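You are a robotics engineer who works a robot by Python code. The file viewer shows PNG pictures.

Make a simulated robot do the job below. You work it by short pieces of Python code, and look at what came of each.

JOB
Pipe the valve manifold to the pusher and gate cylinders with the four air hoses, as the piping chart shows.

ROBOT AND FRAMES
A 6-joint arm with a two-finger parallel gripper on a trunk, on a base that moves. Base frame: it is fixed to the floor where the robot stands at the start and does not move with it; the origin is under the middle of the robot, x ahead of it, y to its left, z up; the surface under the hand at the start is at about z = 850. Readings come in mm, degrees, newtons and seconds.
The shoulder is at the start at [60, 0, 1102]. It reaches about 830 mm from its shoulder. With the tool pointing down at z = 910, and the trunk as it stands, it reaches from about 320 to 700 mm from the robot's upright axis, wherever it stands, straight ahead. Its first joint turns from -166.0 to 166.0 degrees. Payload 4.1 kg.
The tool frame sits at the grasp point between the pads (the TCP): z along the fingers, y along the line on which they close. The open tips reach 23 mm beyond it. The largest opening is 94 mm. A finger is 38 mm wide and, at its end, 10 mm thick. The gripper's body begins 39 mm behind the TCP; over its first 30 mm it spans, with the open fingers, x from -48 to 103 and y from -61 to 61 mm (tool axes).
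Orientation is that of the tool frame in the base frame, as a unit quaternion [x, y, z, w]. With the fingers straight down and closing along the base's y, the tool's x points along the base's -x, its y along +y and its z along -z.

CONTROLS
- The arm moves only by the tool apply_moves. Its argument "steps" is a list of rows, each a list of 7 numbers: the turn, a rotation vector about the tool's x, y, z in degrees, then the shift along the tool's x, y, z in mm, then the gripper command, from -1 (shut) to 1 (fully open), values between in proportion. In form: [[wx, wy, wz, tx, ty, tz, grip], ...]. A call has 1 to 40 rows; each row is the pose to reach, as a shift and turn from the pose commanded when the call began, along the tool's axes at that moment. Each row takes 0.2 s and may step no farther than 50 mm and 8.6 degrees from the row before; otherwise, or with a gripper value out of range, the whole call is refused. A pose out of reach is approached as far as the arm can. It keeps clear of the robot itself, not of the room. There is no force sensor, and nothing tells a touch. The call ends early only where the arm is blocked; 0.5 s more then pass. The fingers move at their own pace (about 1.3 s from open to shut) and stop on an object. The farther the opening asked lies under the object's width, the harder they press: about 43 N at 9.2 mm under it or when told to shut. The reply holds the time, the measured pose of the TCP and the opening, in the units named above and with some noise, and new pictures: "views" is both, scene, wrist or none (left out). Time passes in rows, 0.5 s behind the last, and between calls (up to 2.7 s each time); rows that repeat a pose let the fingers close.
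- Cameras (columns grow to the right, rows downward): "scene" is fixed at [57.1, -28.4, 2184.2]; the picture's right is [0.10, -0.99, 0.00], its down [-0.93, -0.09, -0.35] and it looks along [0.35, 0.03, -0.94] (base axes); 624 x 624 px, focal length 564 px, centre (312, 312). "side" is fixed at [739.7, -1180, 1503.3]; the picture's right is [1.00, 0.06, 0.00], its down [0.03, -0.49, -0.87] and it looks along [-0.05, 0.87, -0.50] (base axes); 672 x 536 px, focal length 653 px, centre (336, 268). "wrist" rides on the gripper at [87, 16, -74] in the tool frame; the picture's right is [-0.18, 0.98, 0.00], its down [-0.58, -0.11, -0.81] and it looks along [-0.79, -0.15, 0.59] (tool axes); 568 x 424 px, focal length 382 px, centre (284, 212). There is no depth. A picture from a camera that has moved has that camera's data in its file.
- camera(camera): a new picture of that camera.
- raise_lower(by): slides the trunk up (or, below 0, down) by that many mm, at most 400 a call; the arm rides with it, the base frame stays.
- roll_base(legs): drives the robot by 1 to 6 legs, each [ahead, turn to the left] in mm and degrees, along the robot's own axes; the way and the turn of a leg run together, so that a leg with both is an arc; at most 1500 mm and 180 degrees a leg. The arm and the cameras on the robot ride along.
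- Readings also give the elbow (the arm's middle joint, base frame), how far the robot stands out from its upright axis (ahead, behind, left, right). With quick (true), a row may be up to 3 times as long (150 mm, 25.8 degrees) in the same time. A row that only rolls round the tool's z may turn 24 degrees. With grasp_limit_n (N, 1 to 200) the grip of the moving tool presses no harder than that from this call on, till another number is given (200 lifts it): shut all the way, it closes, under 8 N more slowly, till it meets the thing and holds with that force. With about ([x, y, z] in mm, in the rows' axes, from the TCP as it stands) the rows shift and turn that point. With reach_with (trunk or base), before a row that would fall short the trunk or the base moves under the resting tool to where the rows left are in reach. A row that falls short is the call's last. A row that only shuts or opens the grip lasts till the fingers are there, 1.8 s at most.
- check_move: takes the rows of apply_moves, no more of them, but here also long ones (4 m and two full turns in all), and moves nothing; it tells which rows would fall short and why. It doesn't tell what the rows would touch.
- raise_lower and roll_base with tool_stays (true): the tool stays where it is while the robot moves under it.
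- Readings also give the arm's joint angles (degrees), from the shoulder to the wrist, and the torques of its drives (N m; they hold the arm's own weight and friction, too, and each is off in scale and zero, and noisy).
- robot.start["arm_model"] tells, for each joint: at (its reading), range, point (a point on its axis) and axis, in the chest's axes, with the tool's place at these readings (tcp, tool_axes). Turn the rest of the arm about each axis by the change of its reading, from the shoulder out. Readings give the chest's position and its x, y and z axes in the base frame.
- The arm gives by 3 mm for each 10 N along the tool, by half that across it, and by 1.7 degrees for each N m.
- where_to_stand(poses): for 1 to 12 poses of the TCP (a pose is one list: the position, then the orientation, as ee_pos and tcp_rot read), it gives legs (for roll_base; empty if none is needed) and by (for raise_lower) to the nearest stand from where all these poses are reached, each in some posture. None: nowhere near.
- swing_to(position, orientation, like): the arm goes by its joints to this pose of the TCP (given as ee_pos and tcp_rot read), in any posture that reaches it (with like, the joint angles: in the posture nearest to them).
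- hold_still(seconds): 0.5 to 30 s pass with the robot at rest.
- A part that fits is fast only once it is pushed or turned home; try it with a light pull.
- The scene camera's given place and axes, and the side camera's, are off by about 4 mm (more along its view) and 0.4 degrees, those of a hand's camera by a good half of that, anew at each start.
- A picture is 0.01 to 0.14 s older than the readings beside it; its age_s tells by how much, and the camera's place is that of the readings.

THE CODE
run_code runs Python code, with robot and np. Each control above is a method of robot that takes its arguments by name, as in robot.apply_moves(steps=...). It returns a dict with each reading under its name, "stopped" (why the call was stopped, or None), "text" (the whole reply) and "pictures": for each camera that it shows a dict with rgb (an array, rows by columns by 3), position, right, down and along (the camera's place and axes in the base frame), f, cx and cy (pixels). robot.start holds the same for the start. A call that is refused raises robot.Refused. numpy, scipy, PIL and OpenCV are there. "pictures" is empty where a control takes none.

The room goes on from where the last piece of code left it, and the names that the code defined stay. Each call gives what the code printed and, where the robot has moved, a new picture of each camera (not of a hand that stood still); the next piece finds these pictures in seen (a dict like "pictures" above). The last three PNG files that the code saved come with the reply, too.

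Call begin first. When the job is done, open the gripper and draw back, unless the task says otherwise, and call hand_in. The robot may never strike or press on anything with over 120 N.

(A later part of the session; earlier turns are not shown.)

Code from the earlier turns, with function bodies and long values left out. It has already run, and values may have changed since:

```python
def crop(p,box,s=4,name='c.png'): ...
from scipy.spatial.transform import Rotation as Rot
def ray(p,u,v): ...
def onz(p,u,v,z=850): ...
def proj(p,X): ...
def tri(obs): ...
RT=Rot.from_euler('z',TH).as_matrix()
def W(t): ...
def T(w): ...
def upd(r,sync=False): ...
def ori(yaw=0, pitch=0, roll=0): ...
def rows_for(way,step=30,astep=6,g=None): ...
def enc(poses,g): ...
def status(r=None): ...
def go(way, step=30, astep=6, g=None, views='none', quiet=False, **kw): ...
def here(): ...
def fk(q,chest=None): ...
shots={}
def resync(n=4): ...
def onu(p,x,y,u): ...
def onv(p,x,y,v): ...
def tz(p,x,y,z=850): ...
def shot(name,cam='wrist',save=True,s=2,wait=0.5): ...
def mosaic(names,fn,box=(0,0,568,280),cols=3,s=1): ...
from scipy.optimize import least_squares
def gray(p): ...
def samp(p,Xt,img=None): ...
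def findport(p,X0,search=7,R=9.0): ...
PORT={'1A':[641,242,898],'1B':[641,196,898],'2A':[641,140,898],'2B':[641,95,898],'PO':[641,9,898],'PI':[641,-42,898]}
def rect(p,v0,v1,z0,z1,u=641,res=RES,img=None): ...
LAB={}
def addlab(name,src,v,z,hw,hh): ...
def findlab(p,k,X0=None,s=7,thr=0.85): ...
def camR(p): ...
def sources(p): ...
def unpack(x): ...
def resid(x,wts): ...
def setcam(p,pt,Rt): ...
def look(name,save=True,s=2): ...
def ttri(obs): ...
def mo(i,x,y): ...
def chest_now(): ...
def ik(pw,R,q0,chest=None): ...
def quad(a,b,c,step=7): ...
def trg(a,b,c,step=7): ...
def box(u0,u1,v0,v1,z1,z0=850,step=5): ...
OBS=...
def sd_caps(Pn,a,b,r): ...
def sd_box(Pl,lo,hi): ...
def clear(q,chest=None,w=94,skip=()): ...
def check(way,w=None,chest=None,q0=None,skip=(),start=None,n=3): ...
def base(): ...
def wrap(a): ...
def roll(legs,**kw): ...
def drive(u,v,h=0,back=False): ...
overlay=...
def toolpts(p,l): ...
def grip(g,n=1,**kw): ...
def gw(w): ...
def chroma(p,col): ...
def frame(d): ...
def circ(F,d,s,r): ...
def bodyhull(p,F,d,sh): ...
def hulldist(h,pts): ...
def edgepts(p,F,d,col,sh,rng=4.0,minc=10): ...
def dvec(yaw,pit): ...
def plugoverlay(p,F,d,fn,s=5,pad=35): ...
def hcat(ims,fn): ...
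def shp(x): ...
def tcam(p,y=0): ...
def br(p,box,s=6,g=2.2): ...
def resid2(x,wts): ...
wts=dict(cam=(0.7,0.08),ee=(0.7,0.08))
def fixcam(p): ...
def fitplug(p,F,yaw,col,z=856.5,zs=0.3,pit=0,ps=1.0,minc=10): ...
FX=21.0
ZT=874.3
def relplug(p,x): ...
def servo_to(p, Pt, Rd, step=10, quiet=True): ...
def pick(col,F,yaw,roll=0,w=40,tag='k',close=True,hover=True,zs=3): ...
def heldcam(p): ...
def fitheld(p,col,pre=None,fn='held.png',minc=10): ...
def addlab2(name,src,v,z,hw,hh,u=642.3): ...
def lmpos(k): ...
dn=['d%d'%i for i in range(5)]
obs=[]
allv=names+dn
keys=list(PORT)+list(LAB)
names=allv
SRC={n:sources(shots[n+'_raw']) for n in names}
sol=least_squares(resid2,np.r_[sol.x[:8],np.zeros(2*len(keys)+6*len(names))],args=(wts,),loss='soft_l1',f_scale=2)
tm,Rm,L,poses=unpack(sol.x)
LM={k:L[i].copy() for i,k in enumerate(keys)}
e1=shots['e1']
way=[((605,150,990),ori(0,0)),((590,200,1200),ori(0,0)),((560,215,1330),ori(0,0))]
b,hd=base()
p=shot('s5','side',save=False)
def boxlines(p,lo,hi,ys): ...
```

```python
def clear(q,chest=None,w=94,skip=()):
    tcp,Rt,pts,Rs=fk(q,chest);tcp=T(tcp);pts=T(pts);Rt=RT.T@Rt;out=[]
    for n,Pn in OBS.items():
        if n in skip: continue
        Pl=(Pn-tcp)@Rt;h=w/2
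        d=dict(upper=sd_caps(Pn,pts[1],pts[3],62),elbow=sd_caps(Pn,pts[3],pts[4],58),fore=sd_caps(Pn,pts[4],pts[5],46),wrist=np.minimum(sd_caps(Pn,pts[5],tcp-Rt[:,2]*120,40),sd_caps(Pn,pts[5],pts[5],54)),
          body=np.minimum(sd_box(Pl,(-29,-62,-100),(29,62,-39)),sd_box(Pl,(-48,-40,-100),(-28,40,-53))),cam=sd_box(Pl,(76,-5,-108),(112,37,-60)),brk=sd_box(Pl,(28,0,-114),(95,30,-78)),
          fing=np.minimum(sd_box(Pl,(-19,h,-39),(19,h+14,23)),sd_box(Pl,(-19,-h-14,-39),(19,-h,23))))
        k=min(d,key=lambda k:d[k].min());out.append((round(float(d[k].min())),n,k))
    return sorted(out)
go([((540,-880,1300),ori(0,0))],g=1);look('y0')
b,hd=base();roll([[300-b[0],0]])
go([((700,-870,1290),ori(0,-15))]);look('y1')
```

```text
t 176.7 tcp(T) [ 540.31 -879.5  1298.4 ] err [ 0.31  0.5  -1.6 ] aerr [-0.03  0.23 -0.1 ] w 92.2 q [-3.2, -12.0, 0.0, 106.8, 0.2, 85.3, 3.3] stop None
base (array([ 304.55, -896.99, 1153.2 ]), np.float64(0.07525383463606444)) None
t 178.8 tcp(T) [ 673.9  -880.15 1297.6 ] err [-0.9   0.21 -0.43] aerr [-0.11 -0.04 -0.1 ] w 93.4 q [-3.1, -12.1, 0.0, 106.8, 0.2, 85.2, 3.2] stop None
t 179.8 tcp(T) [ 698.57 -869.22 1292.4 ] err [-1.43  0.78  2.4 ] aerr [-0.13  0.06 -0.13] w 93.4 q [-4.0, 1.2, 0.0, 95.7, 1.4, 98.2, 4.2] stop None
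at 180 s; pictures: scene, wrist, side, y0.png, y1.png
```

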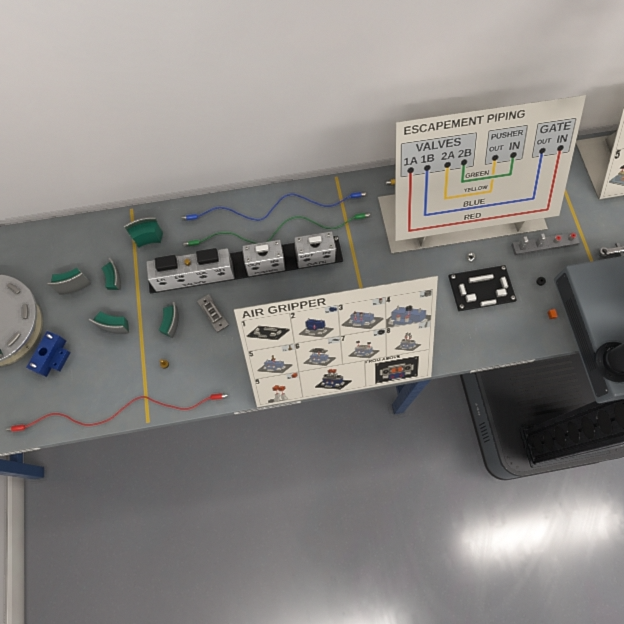

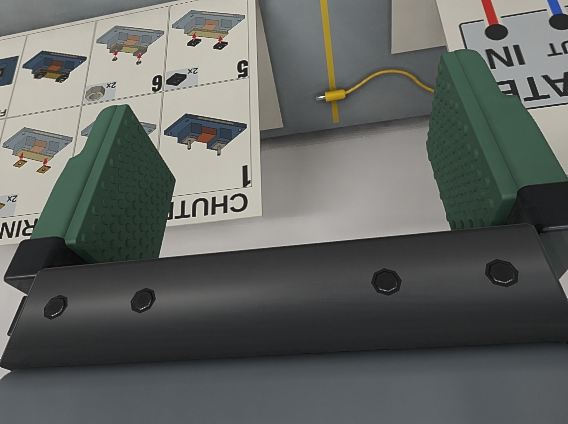

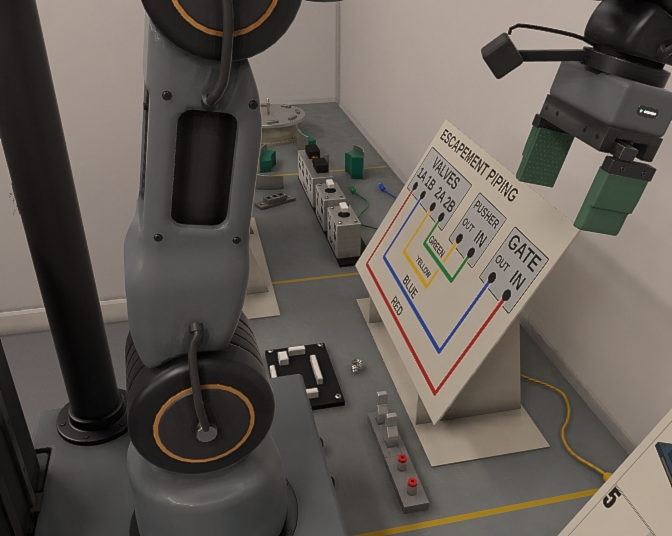

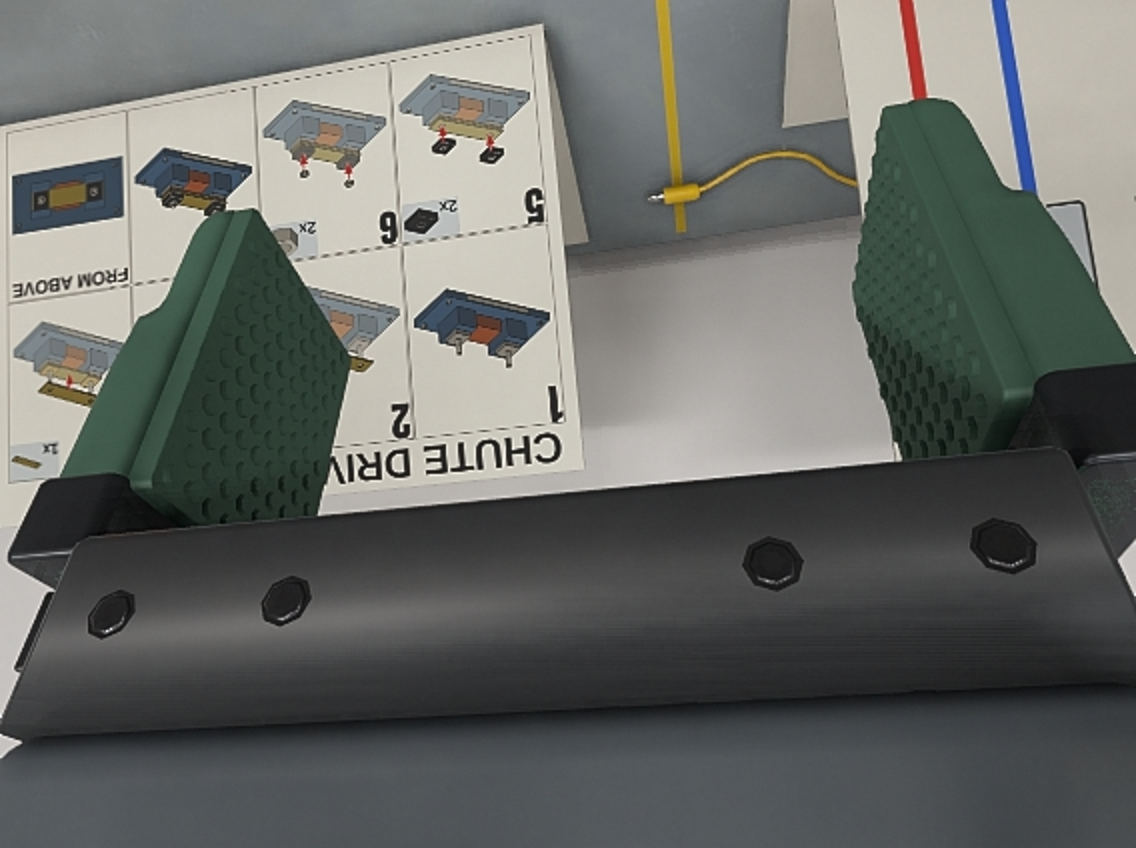

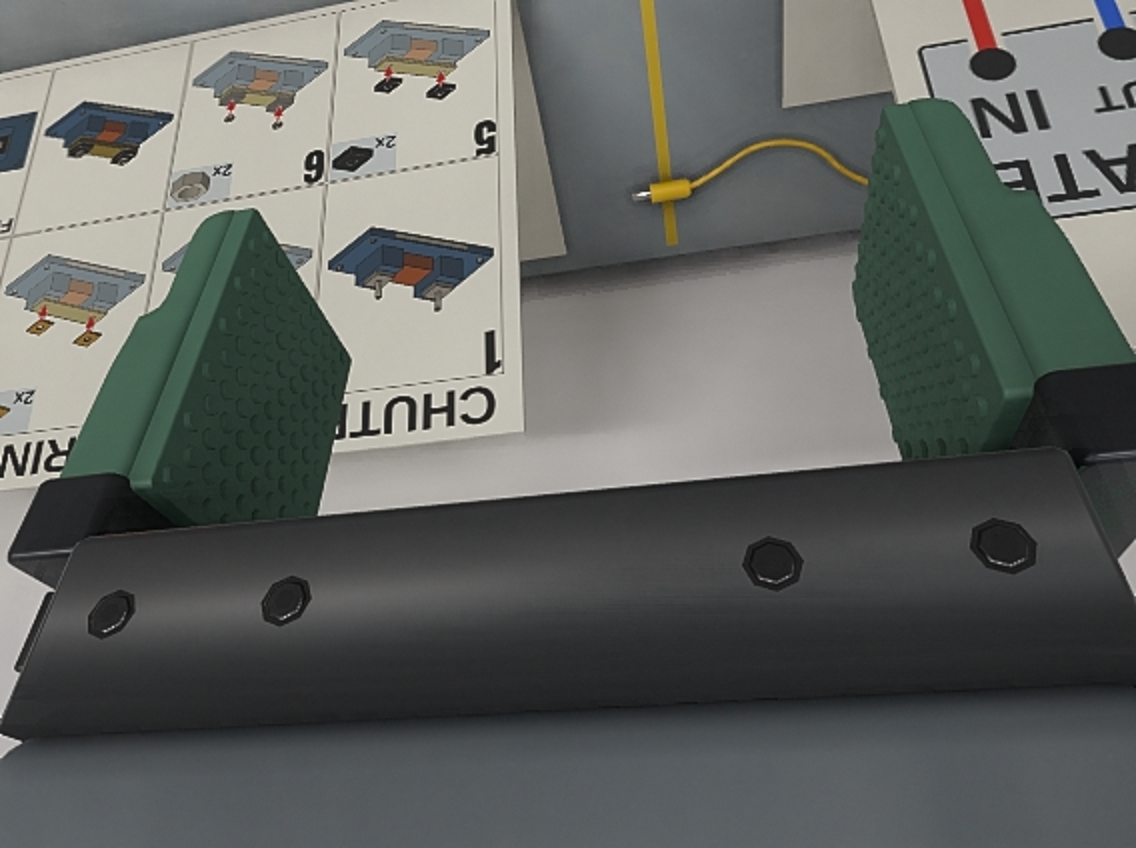

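```python
y0,y1=shots['y0'],shots['y1'];D=seen['side'];S=seen['scene']
print('plug F',tz(y1,651/2,193/2,856.5),tz(y0,664/2,196/2,856.5),'rear',tz(y1,691/2,188/2,856.5),'tip',tz(y1,632/2,196/2,856.5))
print('b5 TL',ttri([(y0,583/2,470/2),(y1,524/2,431/2)]),'BL',tz(y0,543/2,24/2,853),'foot',tz(y1,566/2,254/2,852))
print('wall',tz(y1,600/2,264/2),tz(y1,800/2,235/2),tz(y0,750/2,228/2))
print('chart foot',tz(y1,783/2,108/2,852),tz(y0,783/2,127/2,852),T(onz(D,549,447,852)))
print('chart edge',ttri([(y1,992/2,63/2),(D,507,296)]),onv(y1,873/2,0,-768),onv(y0,834/2,0,-768),onv(y0,896/2,455/2,-768),onv(D,580,229,-768),onv(D,434,423,-768))
print('rib',tz(D,520,409,852))
```

```text
plug F [ 854.86 -858.81  856.5 ] [ 853.87 -858.85  856.5 ] rear [ 855.74 -830.36  856.5 ] tip [ 854.91 -872.51  856.5 ]
b5 TL (array([ 853.12, -928.5 , 1114.59]), [[0.3, -0.1], [-0.4, 0.1]]) BL [ 701.78 -927.48  853.  ] foot [ 894.53 -928.37  852.  ]
wall [ 907.95 -904.08  850.  ] [ 907.57 -753.13  850.  ] [ 905.68 -788.65  850.  ]
chart foot [ 812.21 -765.36  852.  ] [ 810.92 -764.88  852.  ] [ 811.3  -767.09  852.  ]
chart edge (array([ 733.52, -729.77, 1082.26]), [[-1.1, 2.0], [-1.2, -0.0]]) [ 707.98 -768.   1064.52] [ 653.91 -768.    984.87] [ 770.91 -768.   1177.57] [ 789.19 -768.   1184.91] [ 639.56 -768.    931.53]
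rib [ 807.51 -688.68  852.  ]
at 180 s; pictures: none, as the robot has not moved
```

```python
u1=fixcam(shots['u1_raw'])
br(u1,(330,0,480,100),7,1.8).save('a.png')
f1=shots['f1']
go([((760,-850,1270),ori(-40,0)),((800,-850,1260),ori(-80,-10))]);look('y2')
```

```text
t 183.7 tcp(T) [ 799.21 -849.5  1262.1 ] err [-0.79  0.5   2.1 ] aerr [ 0.35  0.07 -0.07] w 93.4 q [-2.3, 12.5, 0.0, 86.4, 10.1, 82.9, 80.8] stop None
at 184 s; pictures: scene, wrist, side, a.png, y2.png
```

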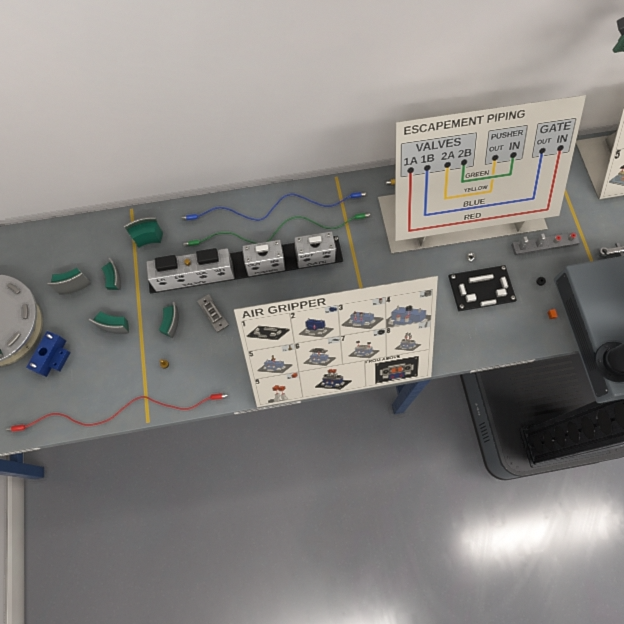

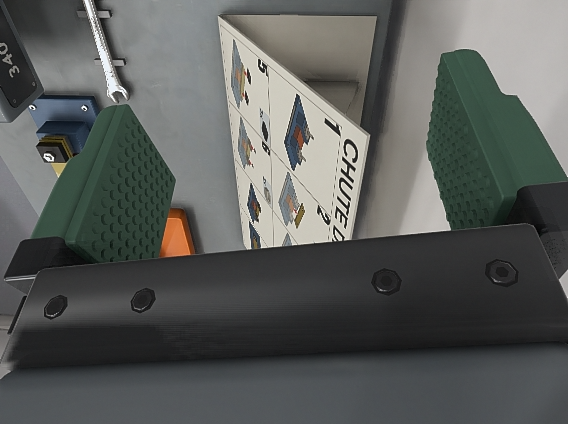

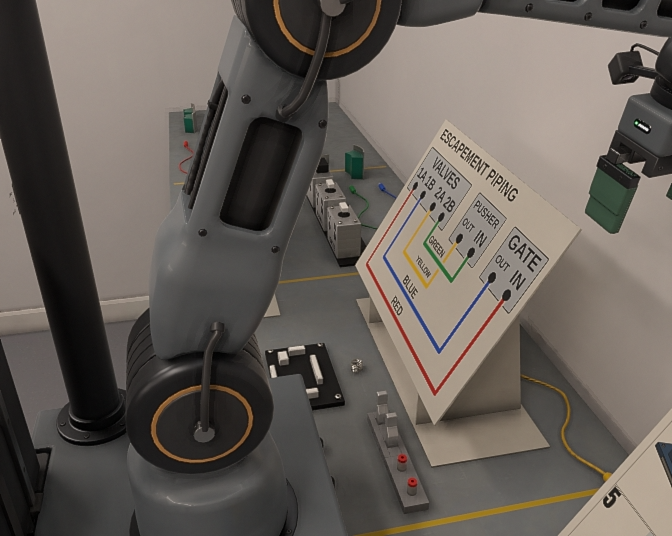

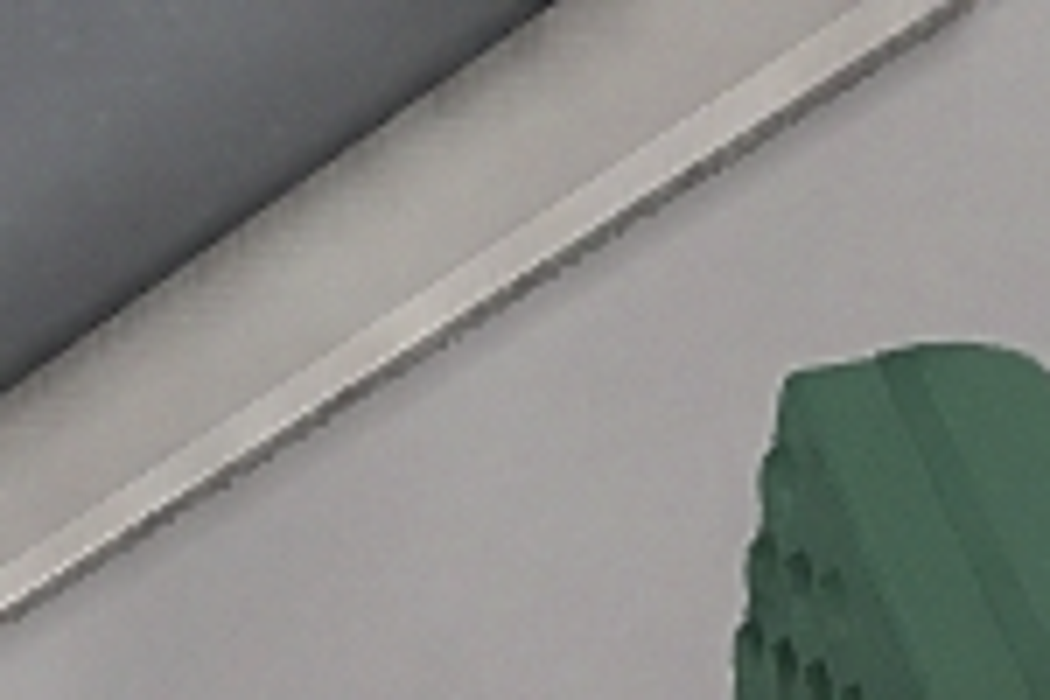

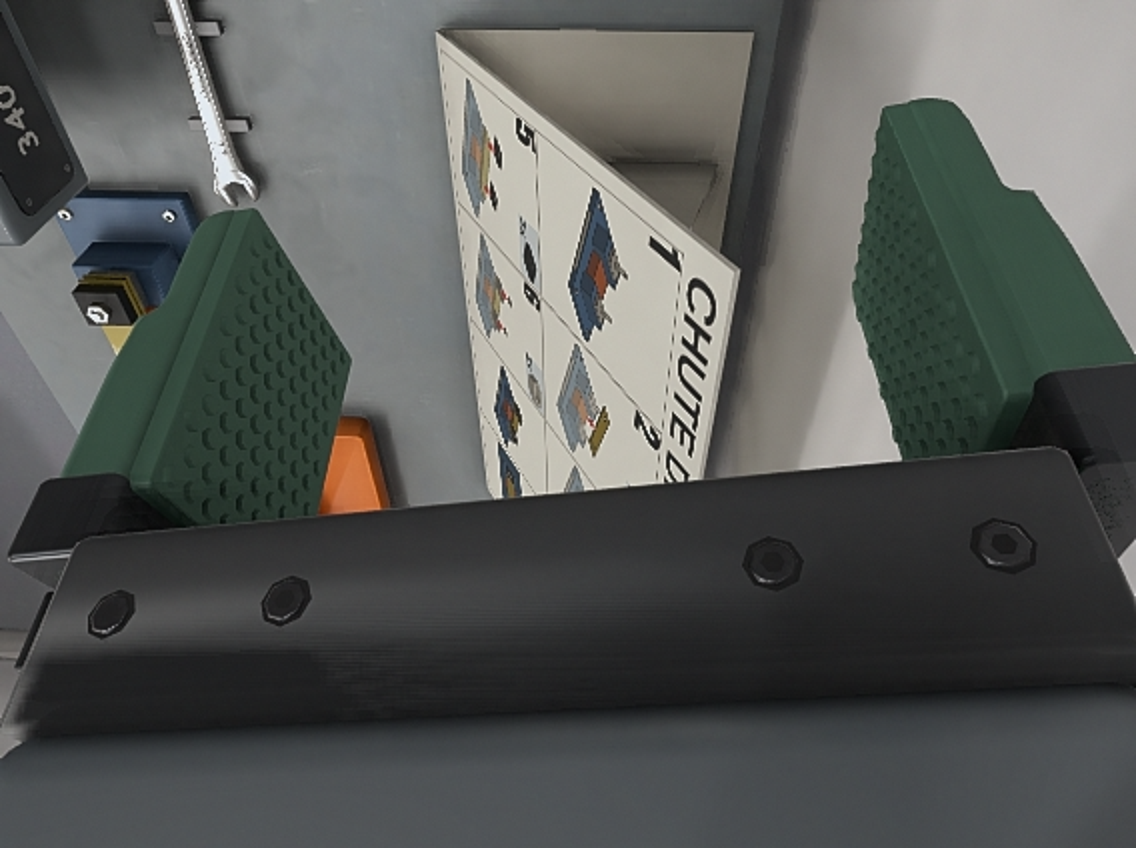

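```python
y2=shots['y2']
print('band',tz(y2,783/2,0),tz(y2,812/2,0),tz(y2,750/2,200/2),tz(y2,773/2,200/2), tz(y1,600/2,283/2))
a=tz(u1,330+280/7,200/7,0);print(a,tz(u1,330,388/7,0))
b=onu(u1,330+430/7,282/7,a[0]);print(b,tz(u1,330+430/7,328/7,b[2]),tz(u1,330+430/7,348/7,b[2]))
OBS['chart']=np.vstack([quad((636,-765,931),(636,-345,931),(790,-765,1187))]+[np.vstack([quad((645,v,850),(808,v,850),(645,v,940)),trg((645,v,940),(808,v,940),(760,v,1130))]) for v in(-425,-689)])
OBS['board5']=np.vstack([quad((702,-928,852),(702,-1350,852),(854,-928,1115))])
OBS['wall']=quad((922,-1200,850),(922,700,850),(922,-1200,1600),12)
def tgt(F,yaw,roll,dz=0,zt=None):
    Rd=ori(yaw,0,roll);Rt=RT.T@Rd
    return np.array([F[0],F[1],856.5])+Rt@[FX,0,-((ZT if zt is None else zt)-856.5)]-Rt[:,2]*dz,Rd
for rl in (0,5,8):
    # roll>0 at yaw -90 leans the hand's top to the robot
    t=tgt((854.5,-858.8),-92,rl);print(rl,T(t[1][:,2]))
    way=[((800,-860,1260),ori(-20,0)),((825,-855,1010),ori(-20,0)),((825,-850,940),ori(-92,0,rl)),tgt((854.5,-858.8),-92,rl,30),t]
    check(way,w=26,n=4)
```

```text
band [ 909.03 -910.37  850.  ] [ 925.97 -910.22  850.  ] [  910.51 -1038.36   850.  ] [  926.6  -1038.06   850.  ] [ 924.28 -906.6   850.  ]
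[916.52 117.68   0.  ] [911.68 -21.62   0.  ]
[916.52 171.24  83.05] [936.87 159.21  83.05] [945.99 153.82  83.05]
0 [ 0.  0. -1.]
ik err 0.0 dq 8 q [-7. 54.  0. 91.  0. 35. 99.] [(4, 'board5', 'body', [823.0, -855.0, 1033.0]), (4, 'chart', 'cam', [825.0, -854.0, 1002.0]), (4, 'wall', 'body', [855.0, -838.0, 904.0]), (464, 'board', 'upper', [855.0, -838.0, 874.0])]
5 [ 0.09 -0.   -1.  ]
ik err 0.0 dq 8 q [ -7.  52.   0.  96.  -2.  27. 101.] [(4, 'board5', 'body', [823.0, -855.0, 1033.0]), (6, 'chart', 'cam', [825.0, -855.0, 1003.0]), (9, 'wall', 'body', [854.0, -838.0, 874.0]), (465, 'board', 'upper', [854.0, -838.0, 874.0])]
8 [ 0.14 -0.   -0.99]
ik err 0.0 dq 9 q [ -7.  51.   0.  98.  -3.  23. 103.] [(4, 'board5', 'body', [823.0, -855.0, 1033.0]), (6, 'chart', 'cam', [825.0, -855.0, 1003.0]), (13, 'wall', 'body', [853.0, -838.0, 874.0]), (465, 'board', 'upper', [853.0, -838.0, 874.0])]
at 184 s; pictures: none, as the robot has not moved
```

```python
rl=5
way=[((835,-845,1260),ori(-92,0,rl)),((840,-843,960),None),tgt((854.5,-858.8),-92,rl,35)]
c=check(way+[tgt((854.5,-858.8),-92,rl)],w=30,n=4)
if c[0]>=8 and c[1]<1:
    go(way[:1],g=gw(30));go(way[1:],step=22)
    p=look('y3')
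    x,n,e=fitplug(p,(854.5,-858.8),-92,'yellow',zs=3);print(x,n,e);plugoverlay(p,x[:3],dvec(*x[3:5]),'a.png')
```

```text
ik err 0.0 dq 6 q [ -7.  52.   0.  96.  -2.  27. 101.] [(9, 'wall', 'body', [854.0, -838.0, 874.0]), (31, 'chart', 'wrist', [839.0, -843.0, 1006.0]), (36, 'board5', 'body', [838.0, -844.0, 1052.0]), (465, 'board', 'upper', [854.0, -838.0, 874.0])]
t 185.3 tcp(T) [ 832.47 -843.43 1260.5 ] err [-2.53  1.57  0.5 ] aerr [-0.02  0.28  0.02] w 30.4 q [-6.7, 15.4, 0.0, 82.3, -0.5, 77.3, 98.8] stop None
t 189.2 tcp(T) [ 849.29 -835.56  907.2 ] err [-1.35  2.09 -1.9 ] aerr [-0.01  0.28 -0.05] w 30.4 q [-7.4, 46.8, 0.0, 98.5, -1.1, 29.7, 100.4] stop None
[ 855.45 -858.28  857.61  -89.76    0.06] 110 0.18221680250448458
at 190 s; pictures: scene, wrist, side, y3.png, a.png
```

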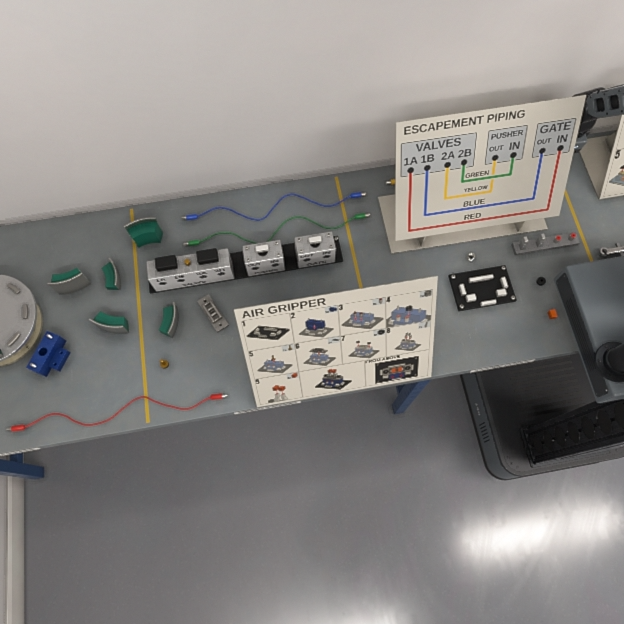

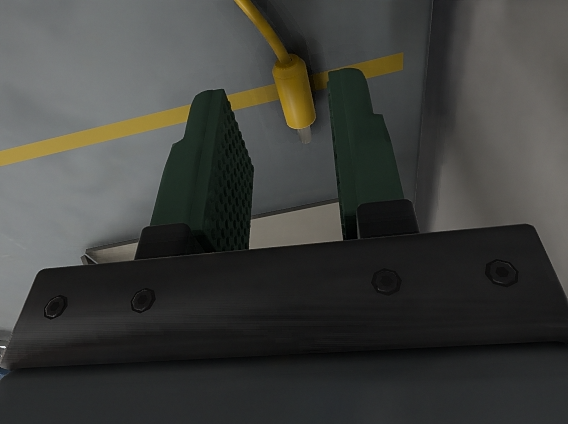

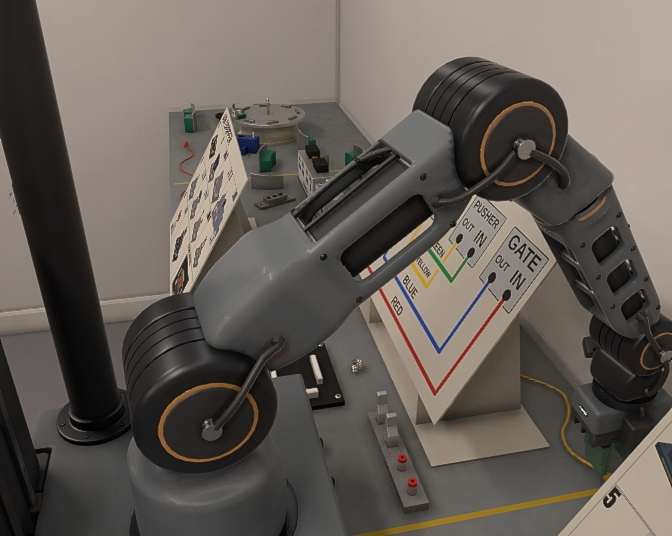

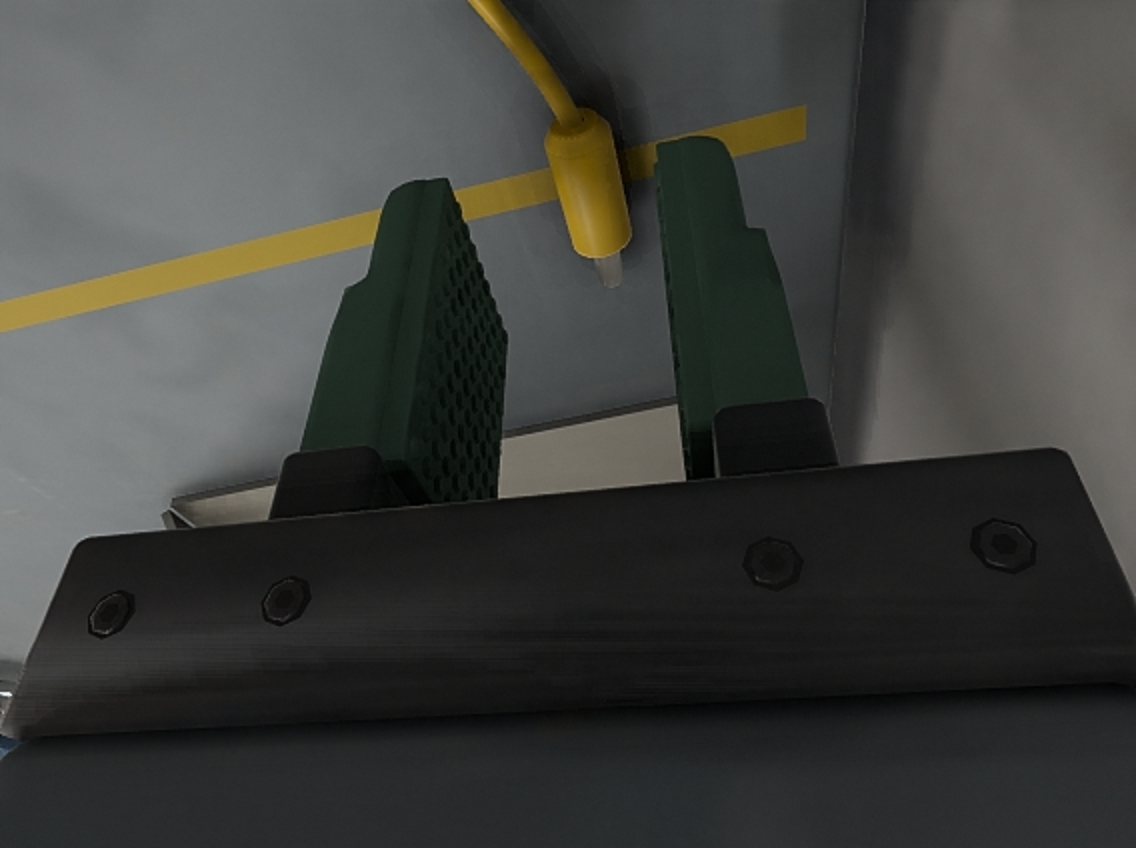

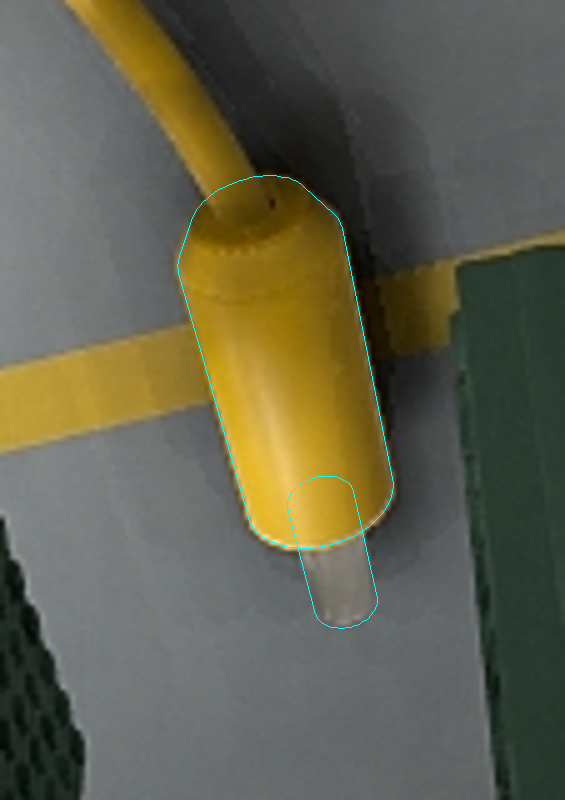

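```python
print(tz(p,866/2,0),tz(p,915/2,0))
ZT=874.7
grip(gw(27))
x=pick('yellow',x[:2],x[3],roll=3,w=27,hover=False)
ZT=874.3
h=here();go([(h+(-3,0,15),None)],step=5)
p=look('h2',save=False);HELD=fitheld(p,'yellow')
```

```text
[ 910.74 -825.6   850.  ] [ 919.59 -827.92  850.  ]
t 190.4 tcp(T) [ 849.36 -835.69  907.5 ] err [-1.28  1.96 -1.6 ] aerr [-0.01  0.28 -0.05] w 27.1 q [-7.4, 46.7, 0.0, 98.6, -1.1, 29.7, 100.3] stop None
plug [ 855.44 -858.28  857.67  -89.64   -0.07] 109 0.18 in tool [-22.11   2.47  52.3 ] [-1.    0.04  0.  ]
plug [ 854.97 -857.82  858.58  -89.73   -0.05] 117 0.21 in tool [-20.31   0.09  26.12] [-1. -0.  0.]
plug [ 854.97 -858.46  857.56  -89.5    -0.17] 129 0.21 in tool [-20.41   0.04  18.18] [-1.  0.  0.]
t 194.2 tcp(T) [ 854.01 -837.96  875.2 ] err [-2.    0.13 -0.2 ] aerr [-0.25  0.26 -0.13] w 17.5 q [-7.1, 52.7, 0.0, 94.2, -0.9, 30.0, 97.7] stop None
t 195.2 tcp(T) [ 854.04 -837.86  875.1 ] err [-1.97  0.23 -0.3 ] aerr [-0.25  0.26 -0.13] w 11.5 q [-7.2, 52.7, 0.0, 94.2, -0.9, 30.0, 97.7] stop None
t 196.4 tcp(T) [ 849.49 -835.93  890.2 ] err [-3.52  2.16 -0.2 ] aerr [-0.25  0.26 -0.13] w 11.5 q [-7.3, 50.1, 0.0, 96.0, -0.9, 30.9, 97.8] stop None
held [-20.51   0.17  17.5  179.53  -3.85] 54 0.3 tip [-33.68   0.27  16.61]
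at 197 s; pictures: scene, wrist, side, pick.png, held.png
```

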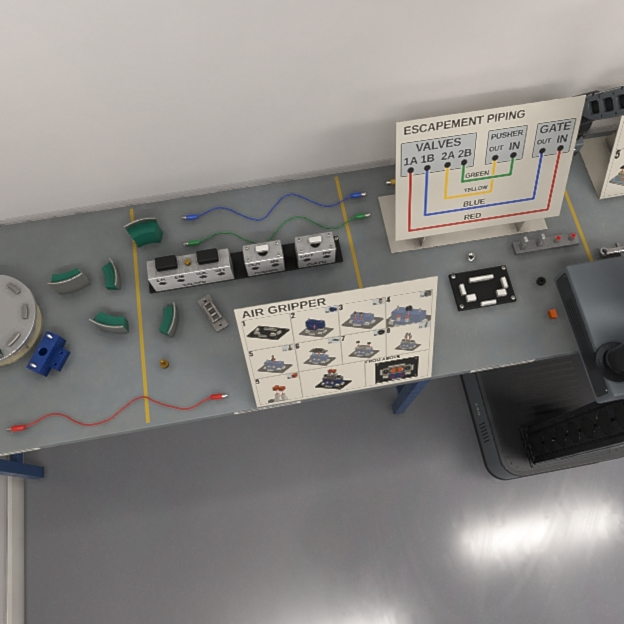

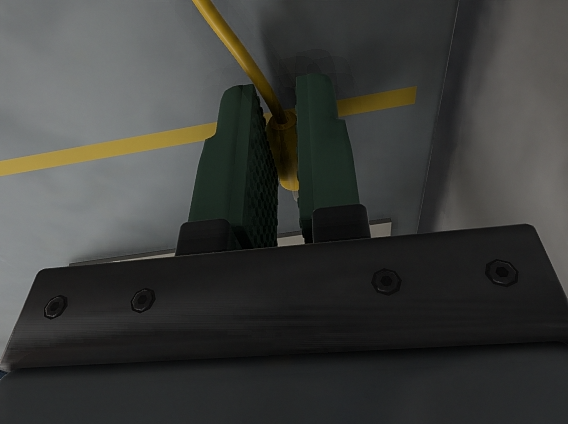

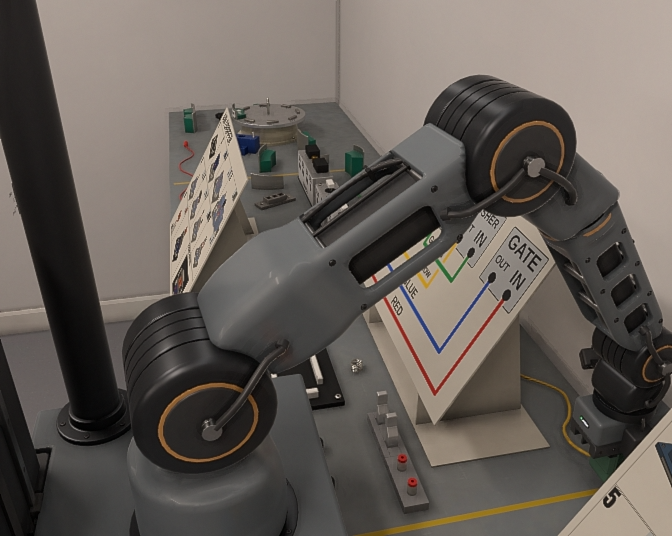

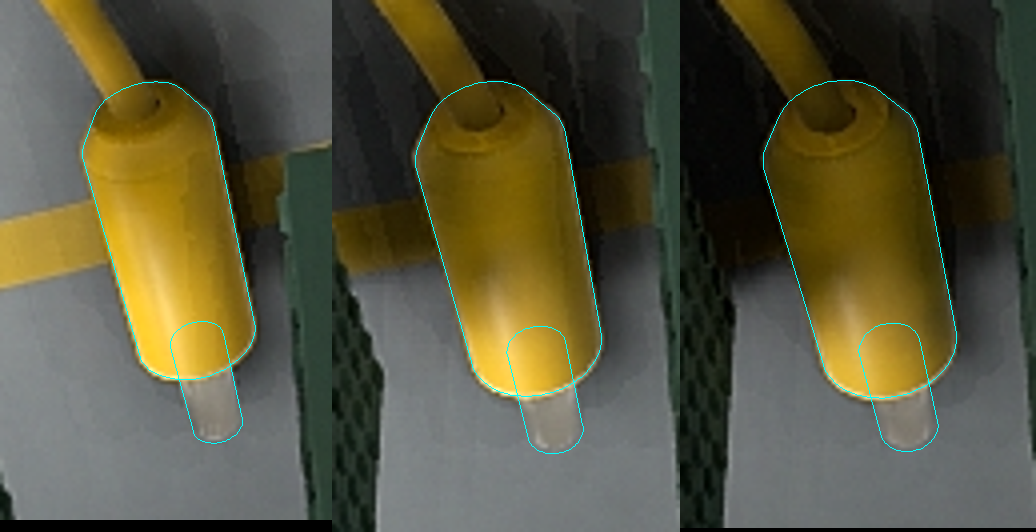

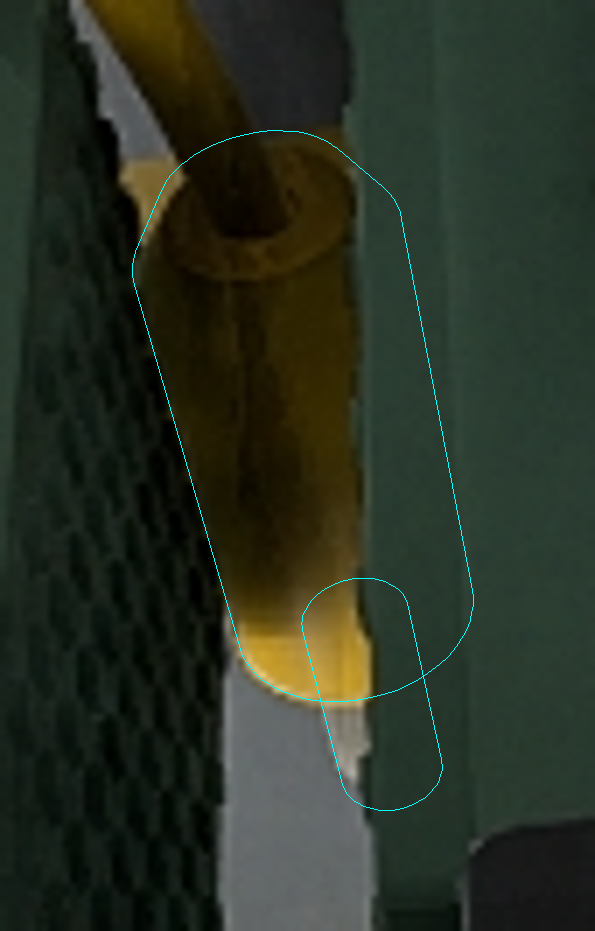

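```python
way=[((840,-842,940),ori(-91,0,4)),((838,-845,1190),None),((845,-870,1290),ori(-91,0,20))]
c=check(way+[((845,-880,1400),ori(-91,0,30))],n=4)
if c[0]>=5 and c[1]<1:
    go(way,step=14)
```

```text
ik err 0.0 dq 4 q [-3.  6.  0. 75. -2. 70. 94.] [(14, 'wall', 'body', [849.0, -839.0, 907.0]), (32, 'chart', 'wrist', [839.0, -843.0, 1008.0]), (34, 'board5', 'wrist', [844.0, -841.0, 923.0]), (467, 'board', 'upper', [849.0, -839.0, 907.0])]
t 203.4 tcp(T) [ 843.18 -869.91 1291.6 ] err [-1.82  0.09  1.6 ] aerr [-0.22  0.02 -0.28] w 11.5 q [-3.8, 8.0, 0.0, 88.3, -1.8, 63.4, 95.2] stop None
at 204 s; pictures: scene, wrist, side
```

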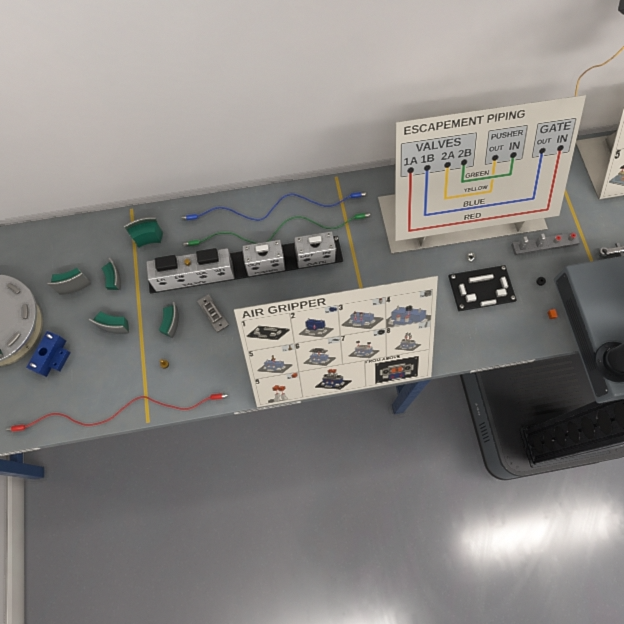

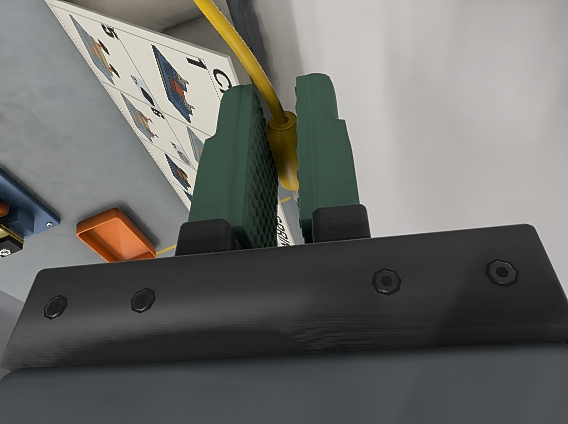

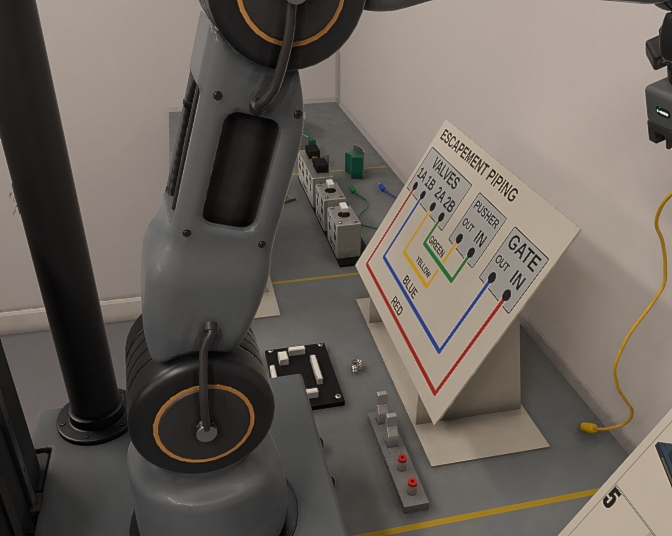

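```python
go([((845,-885,1400),ori(-91,0,30))],step=10)
upd(robot.hold_still(seconds=2))
```

```text
t 206.4 tcp(T) [ 842.47 -884.38 1400.6 ] err [-2.53  0.62  0.6 ] aerr [ 0.14  0.19 -0.26] w 11.5 q [-2.1, 5.2, 0.0, 75.1, -1.6, 69.8, 93.0] stop None
at 209 s; pictures: scene, wrist, side
```

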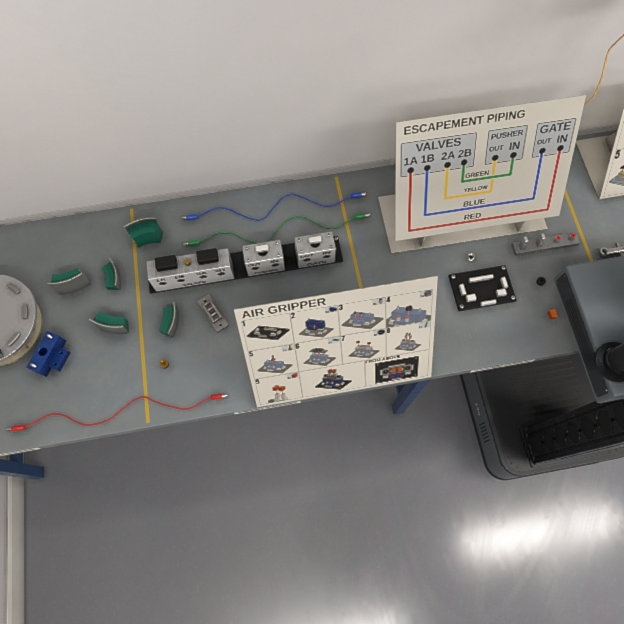

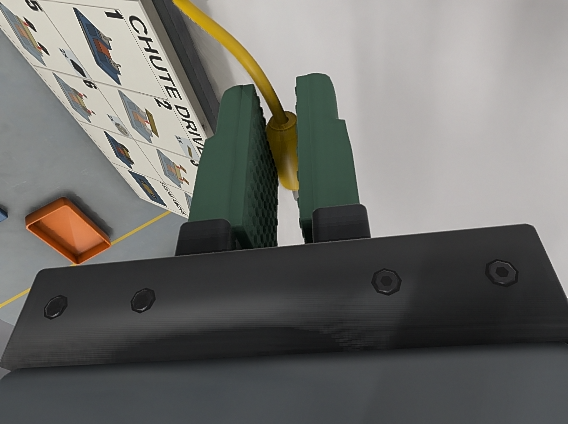

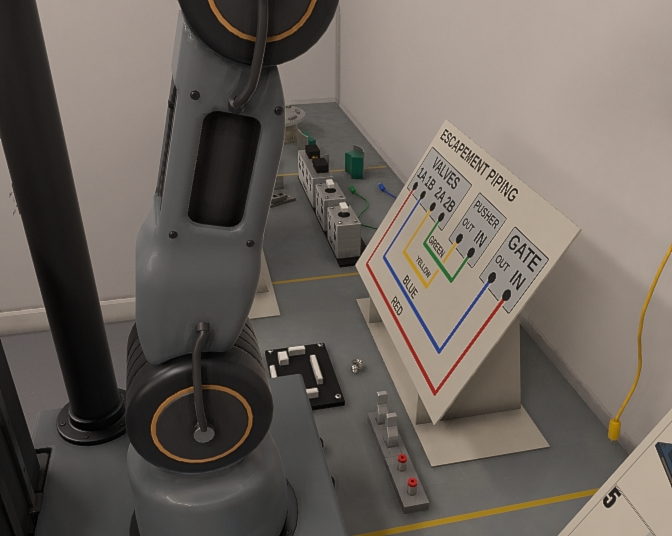

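```python
way=[((810,-890,1450),ori(-91,0,30))]
check(way);go(way,step=10)
roll([[-305,0]])
go([((440,-897,1460),ori(-91,0,10))],step=10)
upd(robot.hold_still(seconds=1.5))
```

```text
ik err 0.0 dq 3 q [-1.  2.  0. 70. -1. 78. 92.] [(54, 'wall', 'body', [833.0, -887.0, 1417.0]), (228, 'chart', 'fing', [833.0, -887.0, 1417.0]), (274, 'board5', 'fing', [833.0, -887.0, 1417.0])]
t 210.9 tcp(T) [ 807.74 -890.12 1449.9 ] err [-2.26 -0.12 -0.1 ] aerr [ 0.16  0.17 -0.17] w 11.5 q [-1.3, 1.9, 0.0, 70.1, -1.1, 78.2, 92.1] stop None
base (array([  -0.22, -899.07, 1153.9 ]), np.float64(0.3853369902294646)) None
t 213.6 tcp(T) [ 502.35 -888.17 1450.  ] err [-4.2   0.21  0.7 ] aerr [ 0.08  0.15 -0.13] w 11.5 q [-1.4, 2.0, 0.0, 70.1, -1.1, 78.2, 92.1] stop None
t 216.0 tcp(T) [ 435.09 -895.62 1460.6 ] err [-4.91  1.38  0.6 ] aerr [ 0.32  0.22 -0.23] w 11.5 q [0.0, 3.3, 0.0, 62.5, 0.0, 104.5, 91.1] stop None
at 218 s; pictures: scene, wrist, side
```

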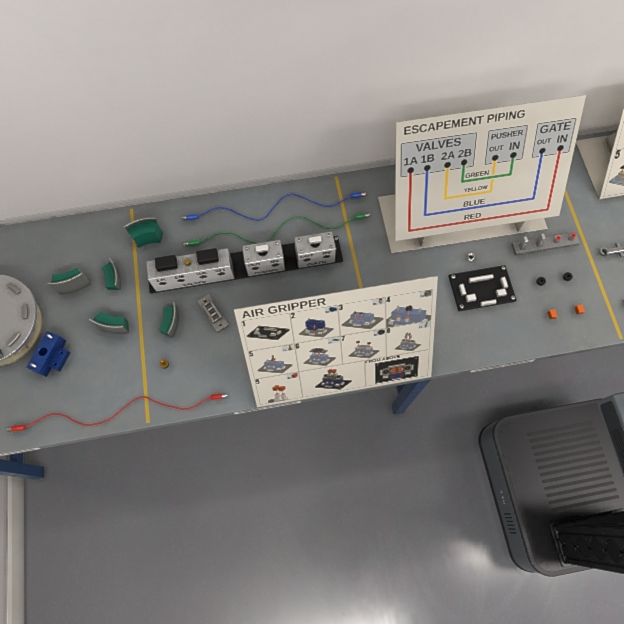

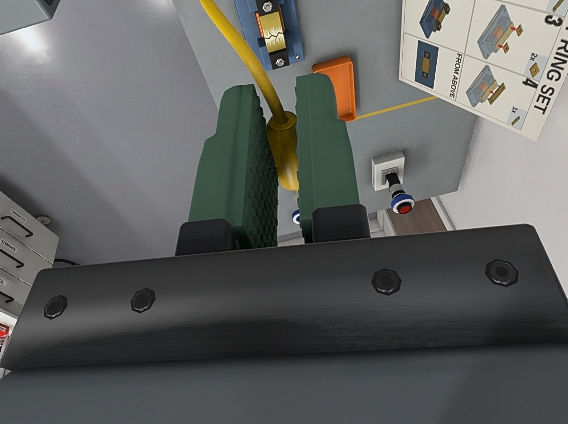

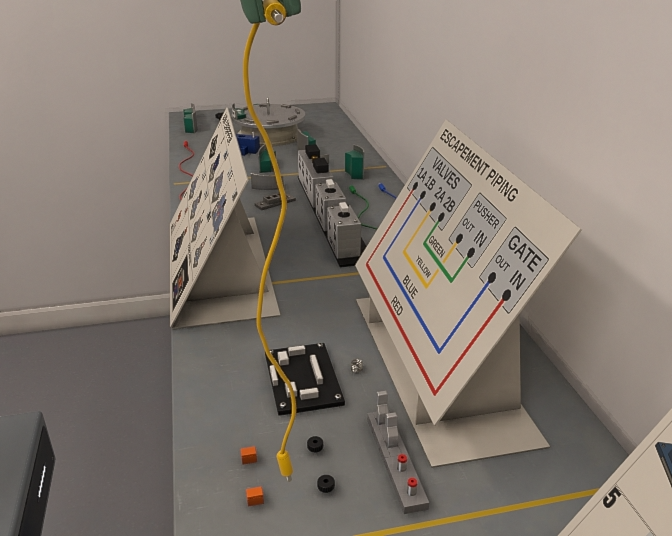

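```python
D=seen['side'];print('tip',onv(D,288,482,-850),onv(D,278,17,-930))
b,hd=base()
roll([[0,90-hd]])
b,hd=base();roll([[215-b[1],0]])
b,hd=base();roll([[0,-hd]])
upd(robot.hold_still(seconds=1.5))
```

```text
tip [ 443.53 -850.    963.17] [ 442.36 -930.   1440.73]
base (array([   1.29, -898.15, 1155.  ]), np.float64(90.1350694231932)) None
t 222.2 tcp(T) [  -0.77 -462.71 1461.  ] err [-2.7  -3.38  0.99] aerr [ 0.37  0.27 -0.21] w 11.5 q [0.0, 3.4, 0.0, 62.4, 0.0, 104.5, 91.1] stop None
base (array([  -5.95,  188.23, 1154.2 ]), np.float64(90.52308010621857)) None
t 257.9 tcp(T) [ -11.01  625.15 1461.1 ] err [-2.7  -2.08  2.15] aerr [ 0.33  0.25 -0.28] w 11.5 q [0.0, 3.5, 0.0, 62.4, 0.0, 104.5, 91.1] stop None
base (array([  -5.63,  186.79, 1153.9 ]), np.float64(-0.49061026862760887)) None
t 262.9 tcp(T) [ 430.75  183.79 1459.4 ] err [-2.43  2.41  0.46] aerr [ 0.34  0.13 -0.2 ] w 11.5 q [-0.1, 3.5, 0.0, 62.5, -0.1, 104.4, 91.1] stop None
at 265 s; pictures: scene, wrist, side
```

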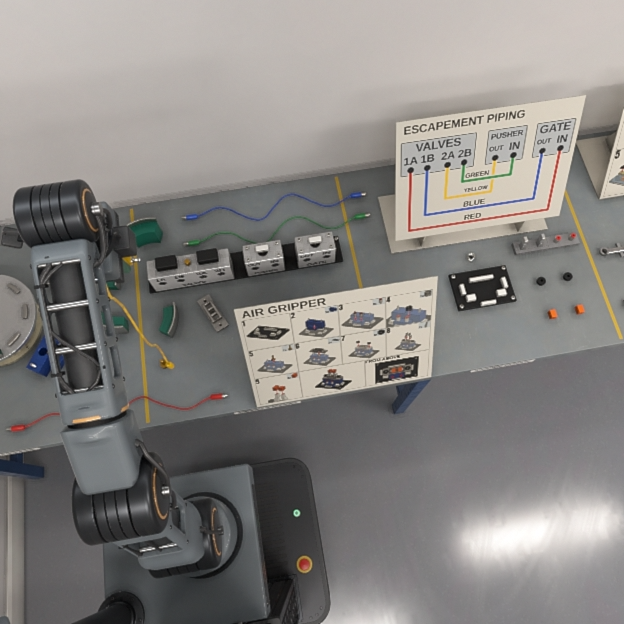

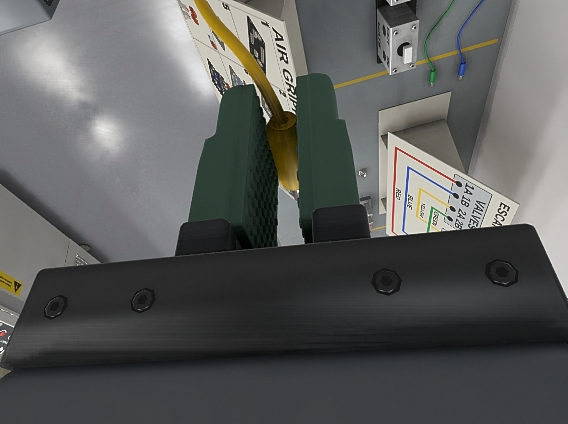

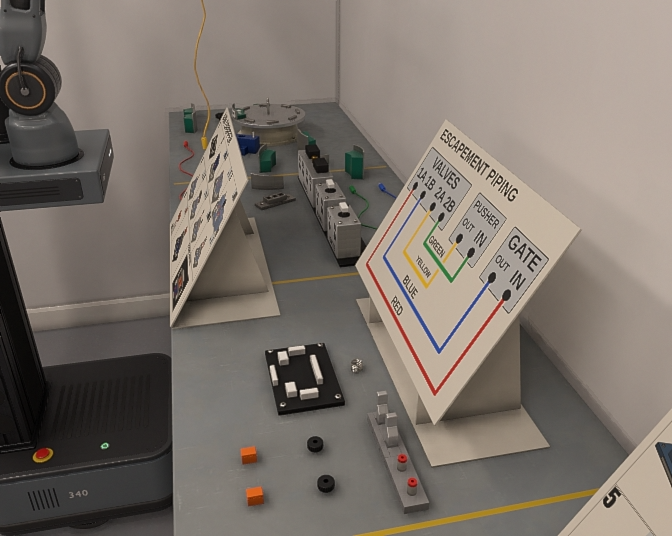

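```python
resync(1)
go([((380,187,1470),ori(-45,5,10)),((390,187,1470),ori(0,15,0))],step=10)
drive(205,215,0)
resync(1)
way=[((600,50,1450),ori(20,10,-15)),((595,-250,1410),ori(40,0,-32))]
c=check(way)
if c[1]<1:
    go(way,step=10);upd(robot.hold_still(seconds=1.5))
```

```text
t 271.2 tcp(T) [ 389.84  186.26 1469.9 ] err [-0.16 -0.74 -0.1 ] aerr [-0.16 -0.22  0.14] w 11.5 q [-0.4, -6.9, 0.0, 72.6, 0.2, 99.2, 0.1] stop None
base (array([ 203.46,  214.32, 1155.6 ]), np.float64(-0.020763675026527716)) None
t 280.4 tcp(T) [ 599.46  217.8  1469.9 ] err [ 0.09  0.5  -1.68] aerr [-0.11 -0.14  0.19] w 11.5 q [-0.4, -6.9, 0.0, 72.5, 0.2, 99.2, 0.2] stop None
ik err 0.0 dq 7 q [ 55.  26.   0.  46.   3.  76. -95.] [(178, 'board', 'upper', [595.0, -250.0, 1410.0]), (257, 'brass', 'upper', [599.0, 194.0, 1467.0]), (278, 'wall', 'body', [600.0, 50.0, 1450.0])]
t 293.6 tcp(T) [ 594.74 -250.33 1410.7 ] err [-0.26 -0.33  0.7 ] aerr [-0.21  0.08  0.02] w 11.5 q [55.2, 26.7, 0.0, 44.3, 2.8, 77.4, -95.0] stop None
at 296 s; pictures: scene, wrist, side
```

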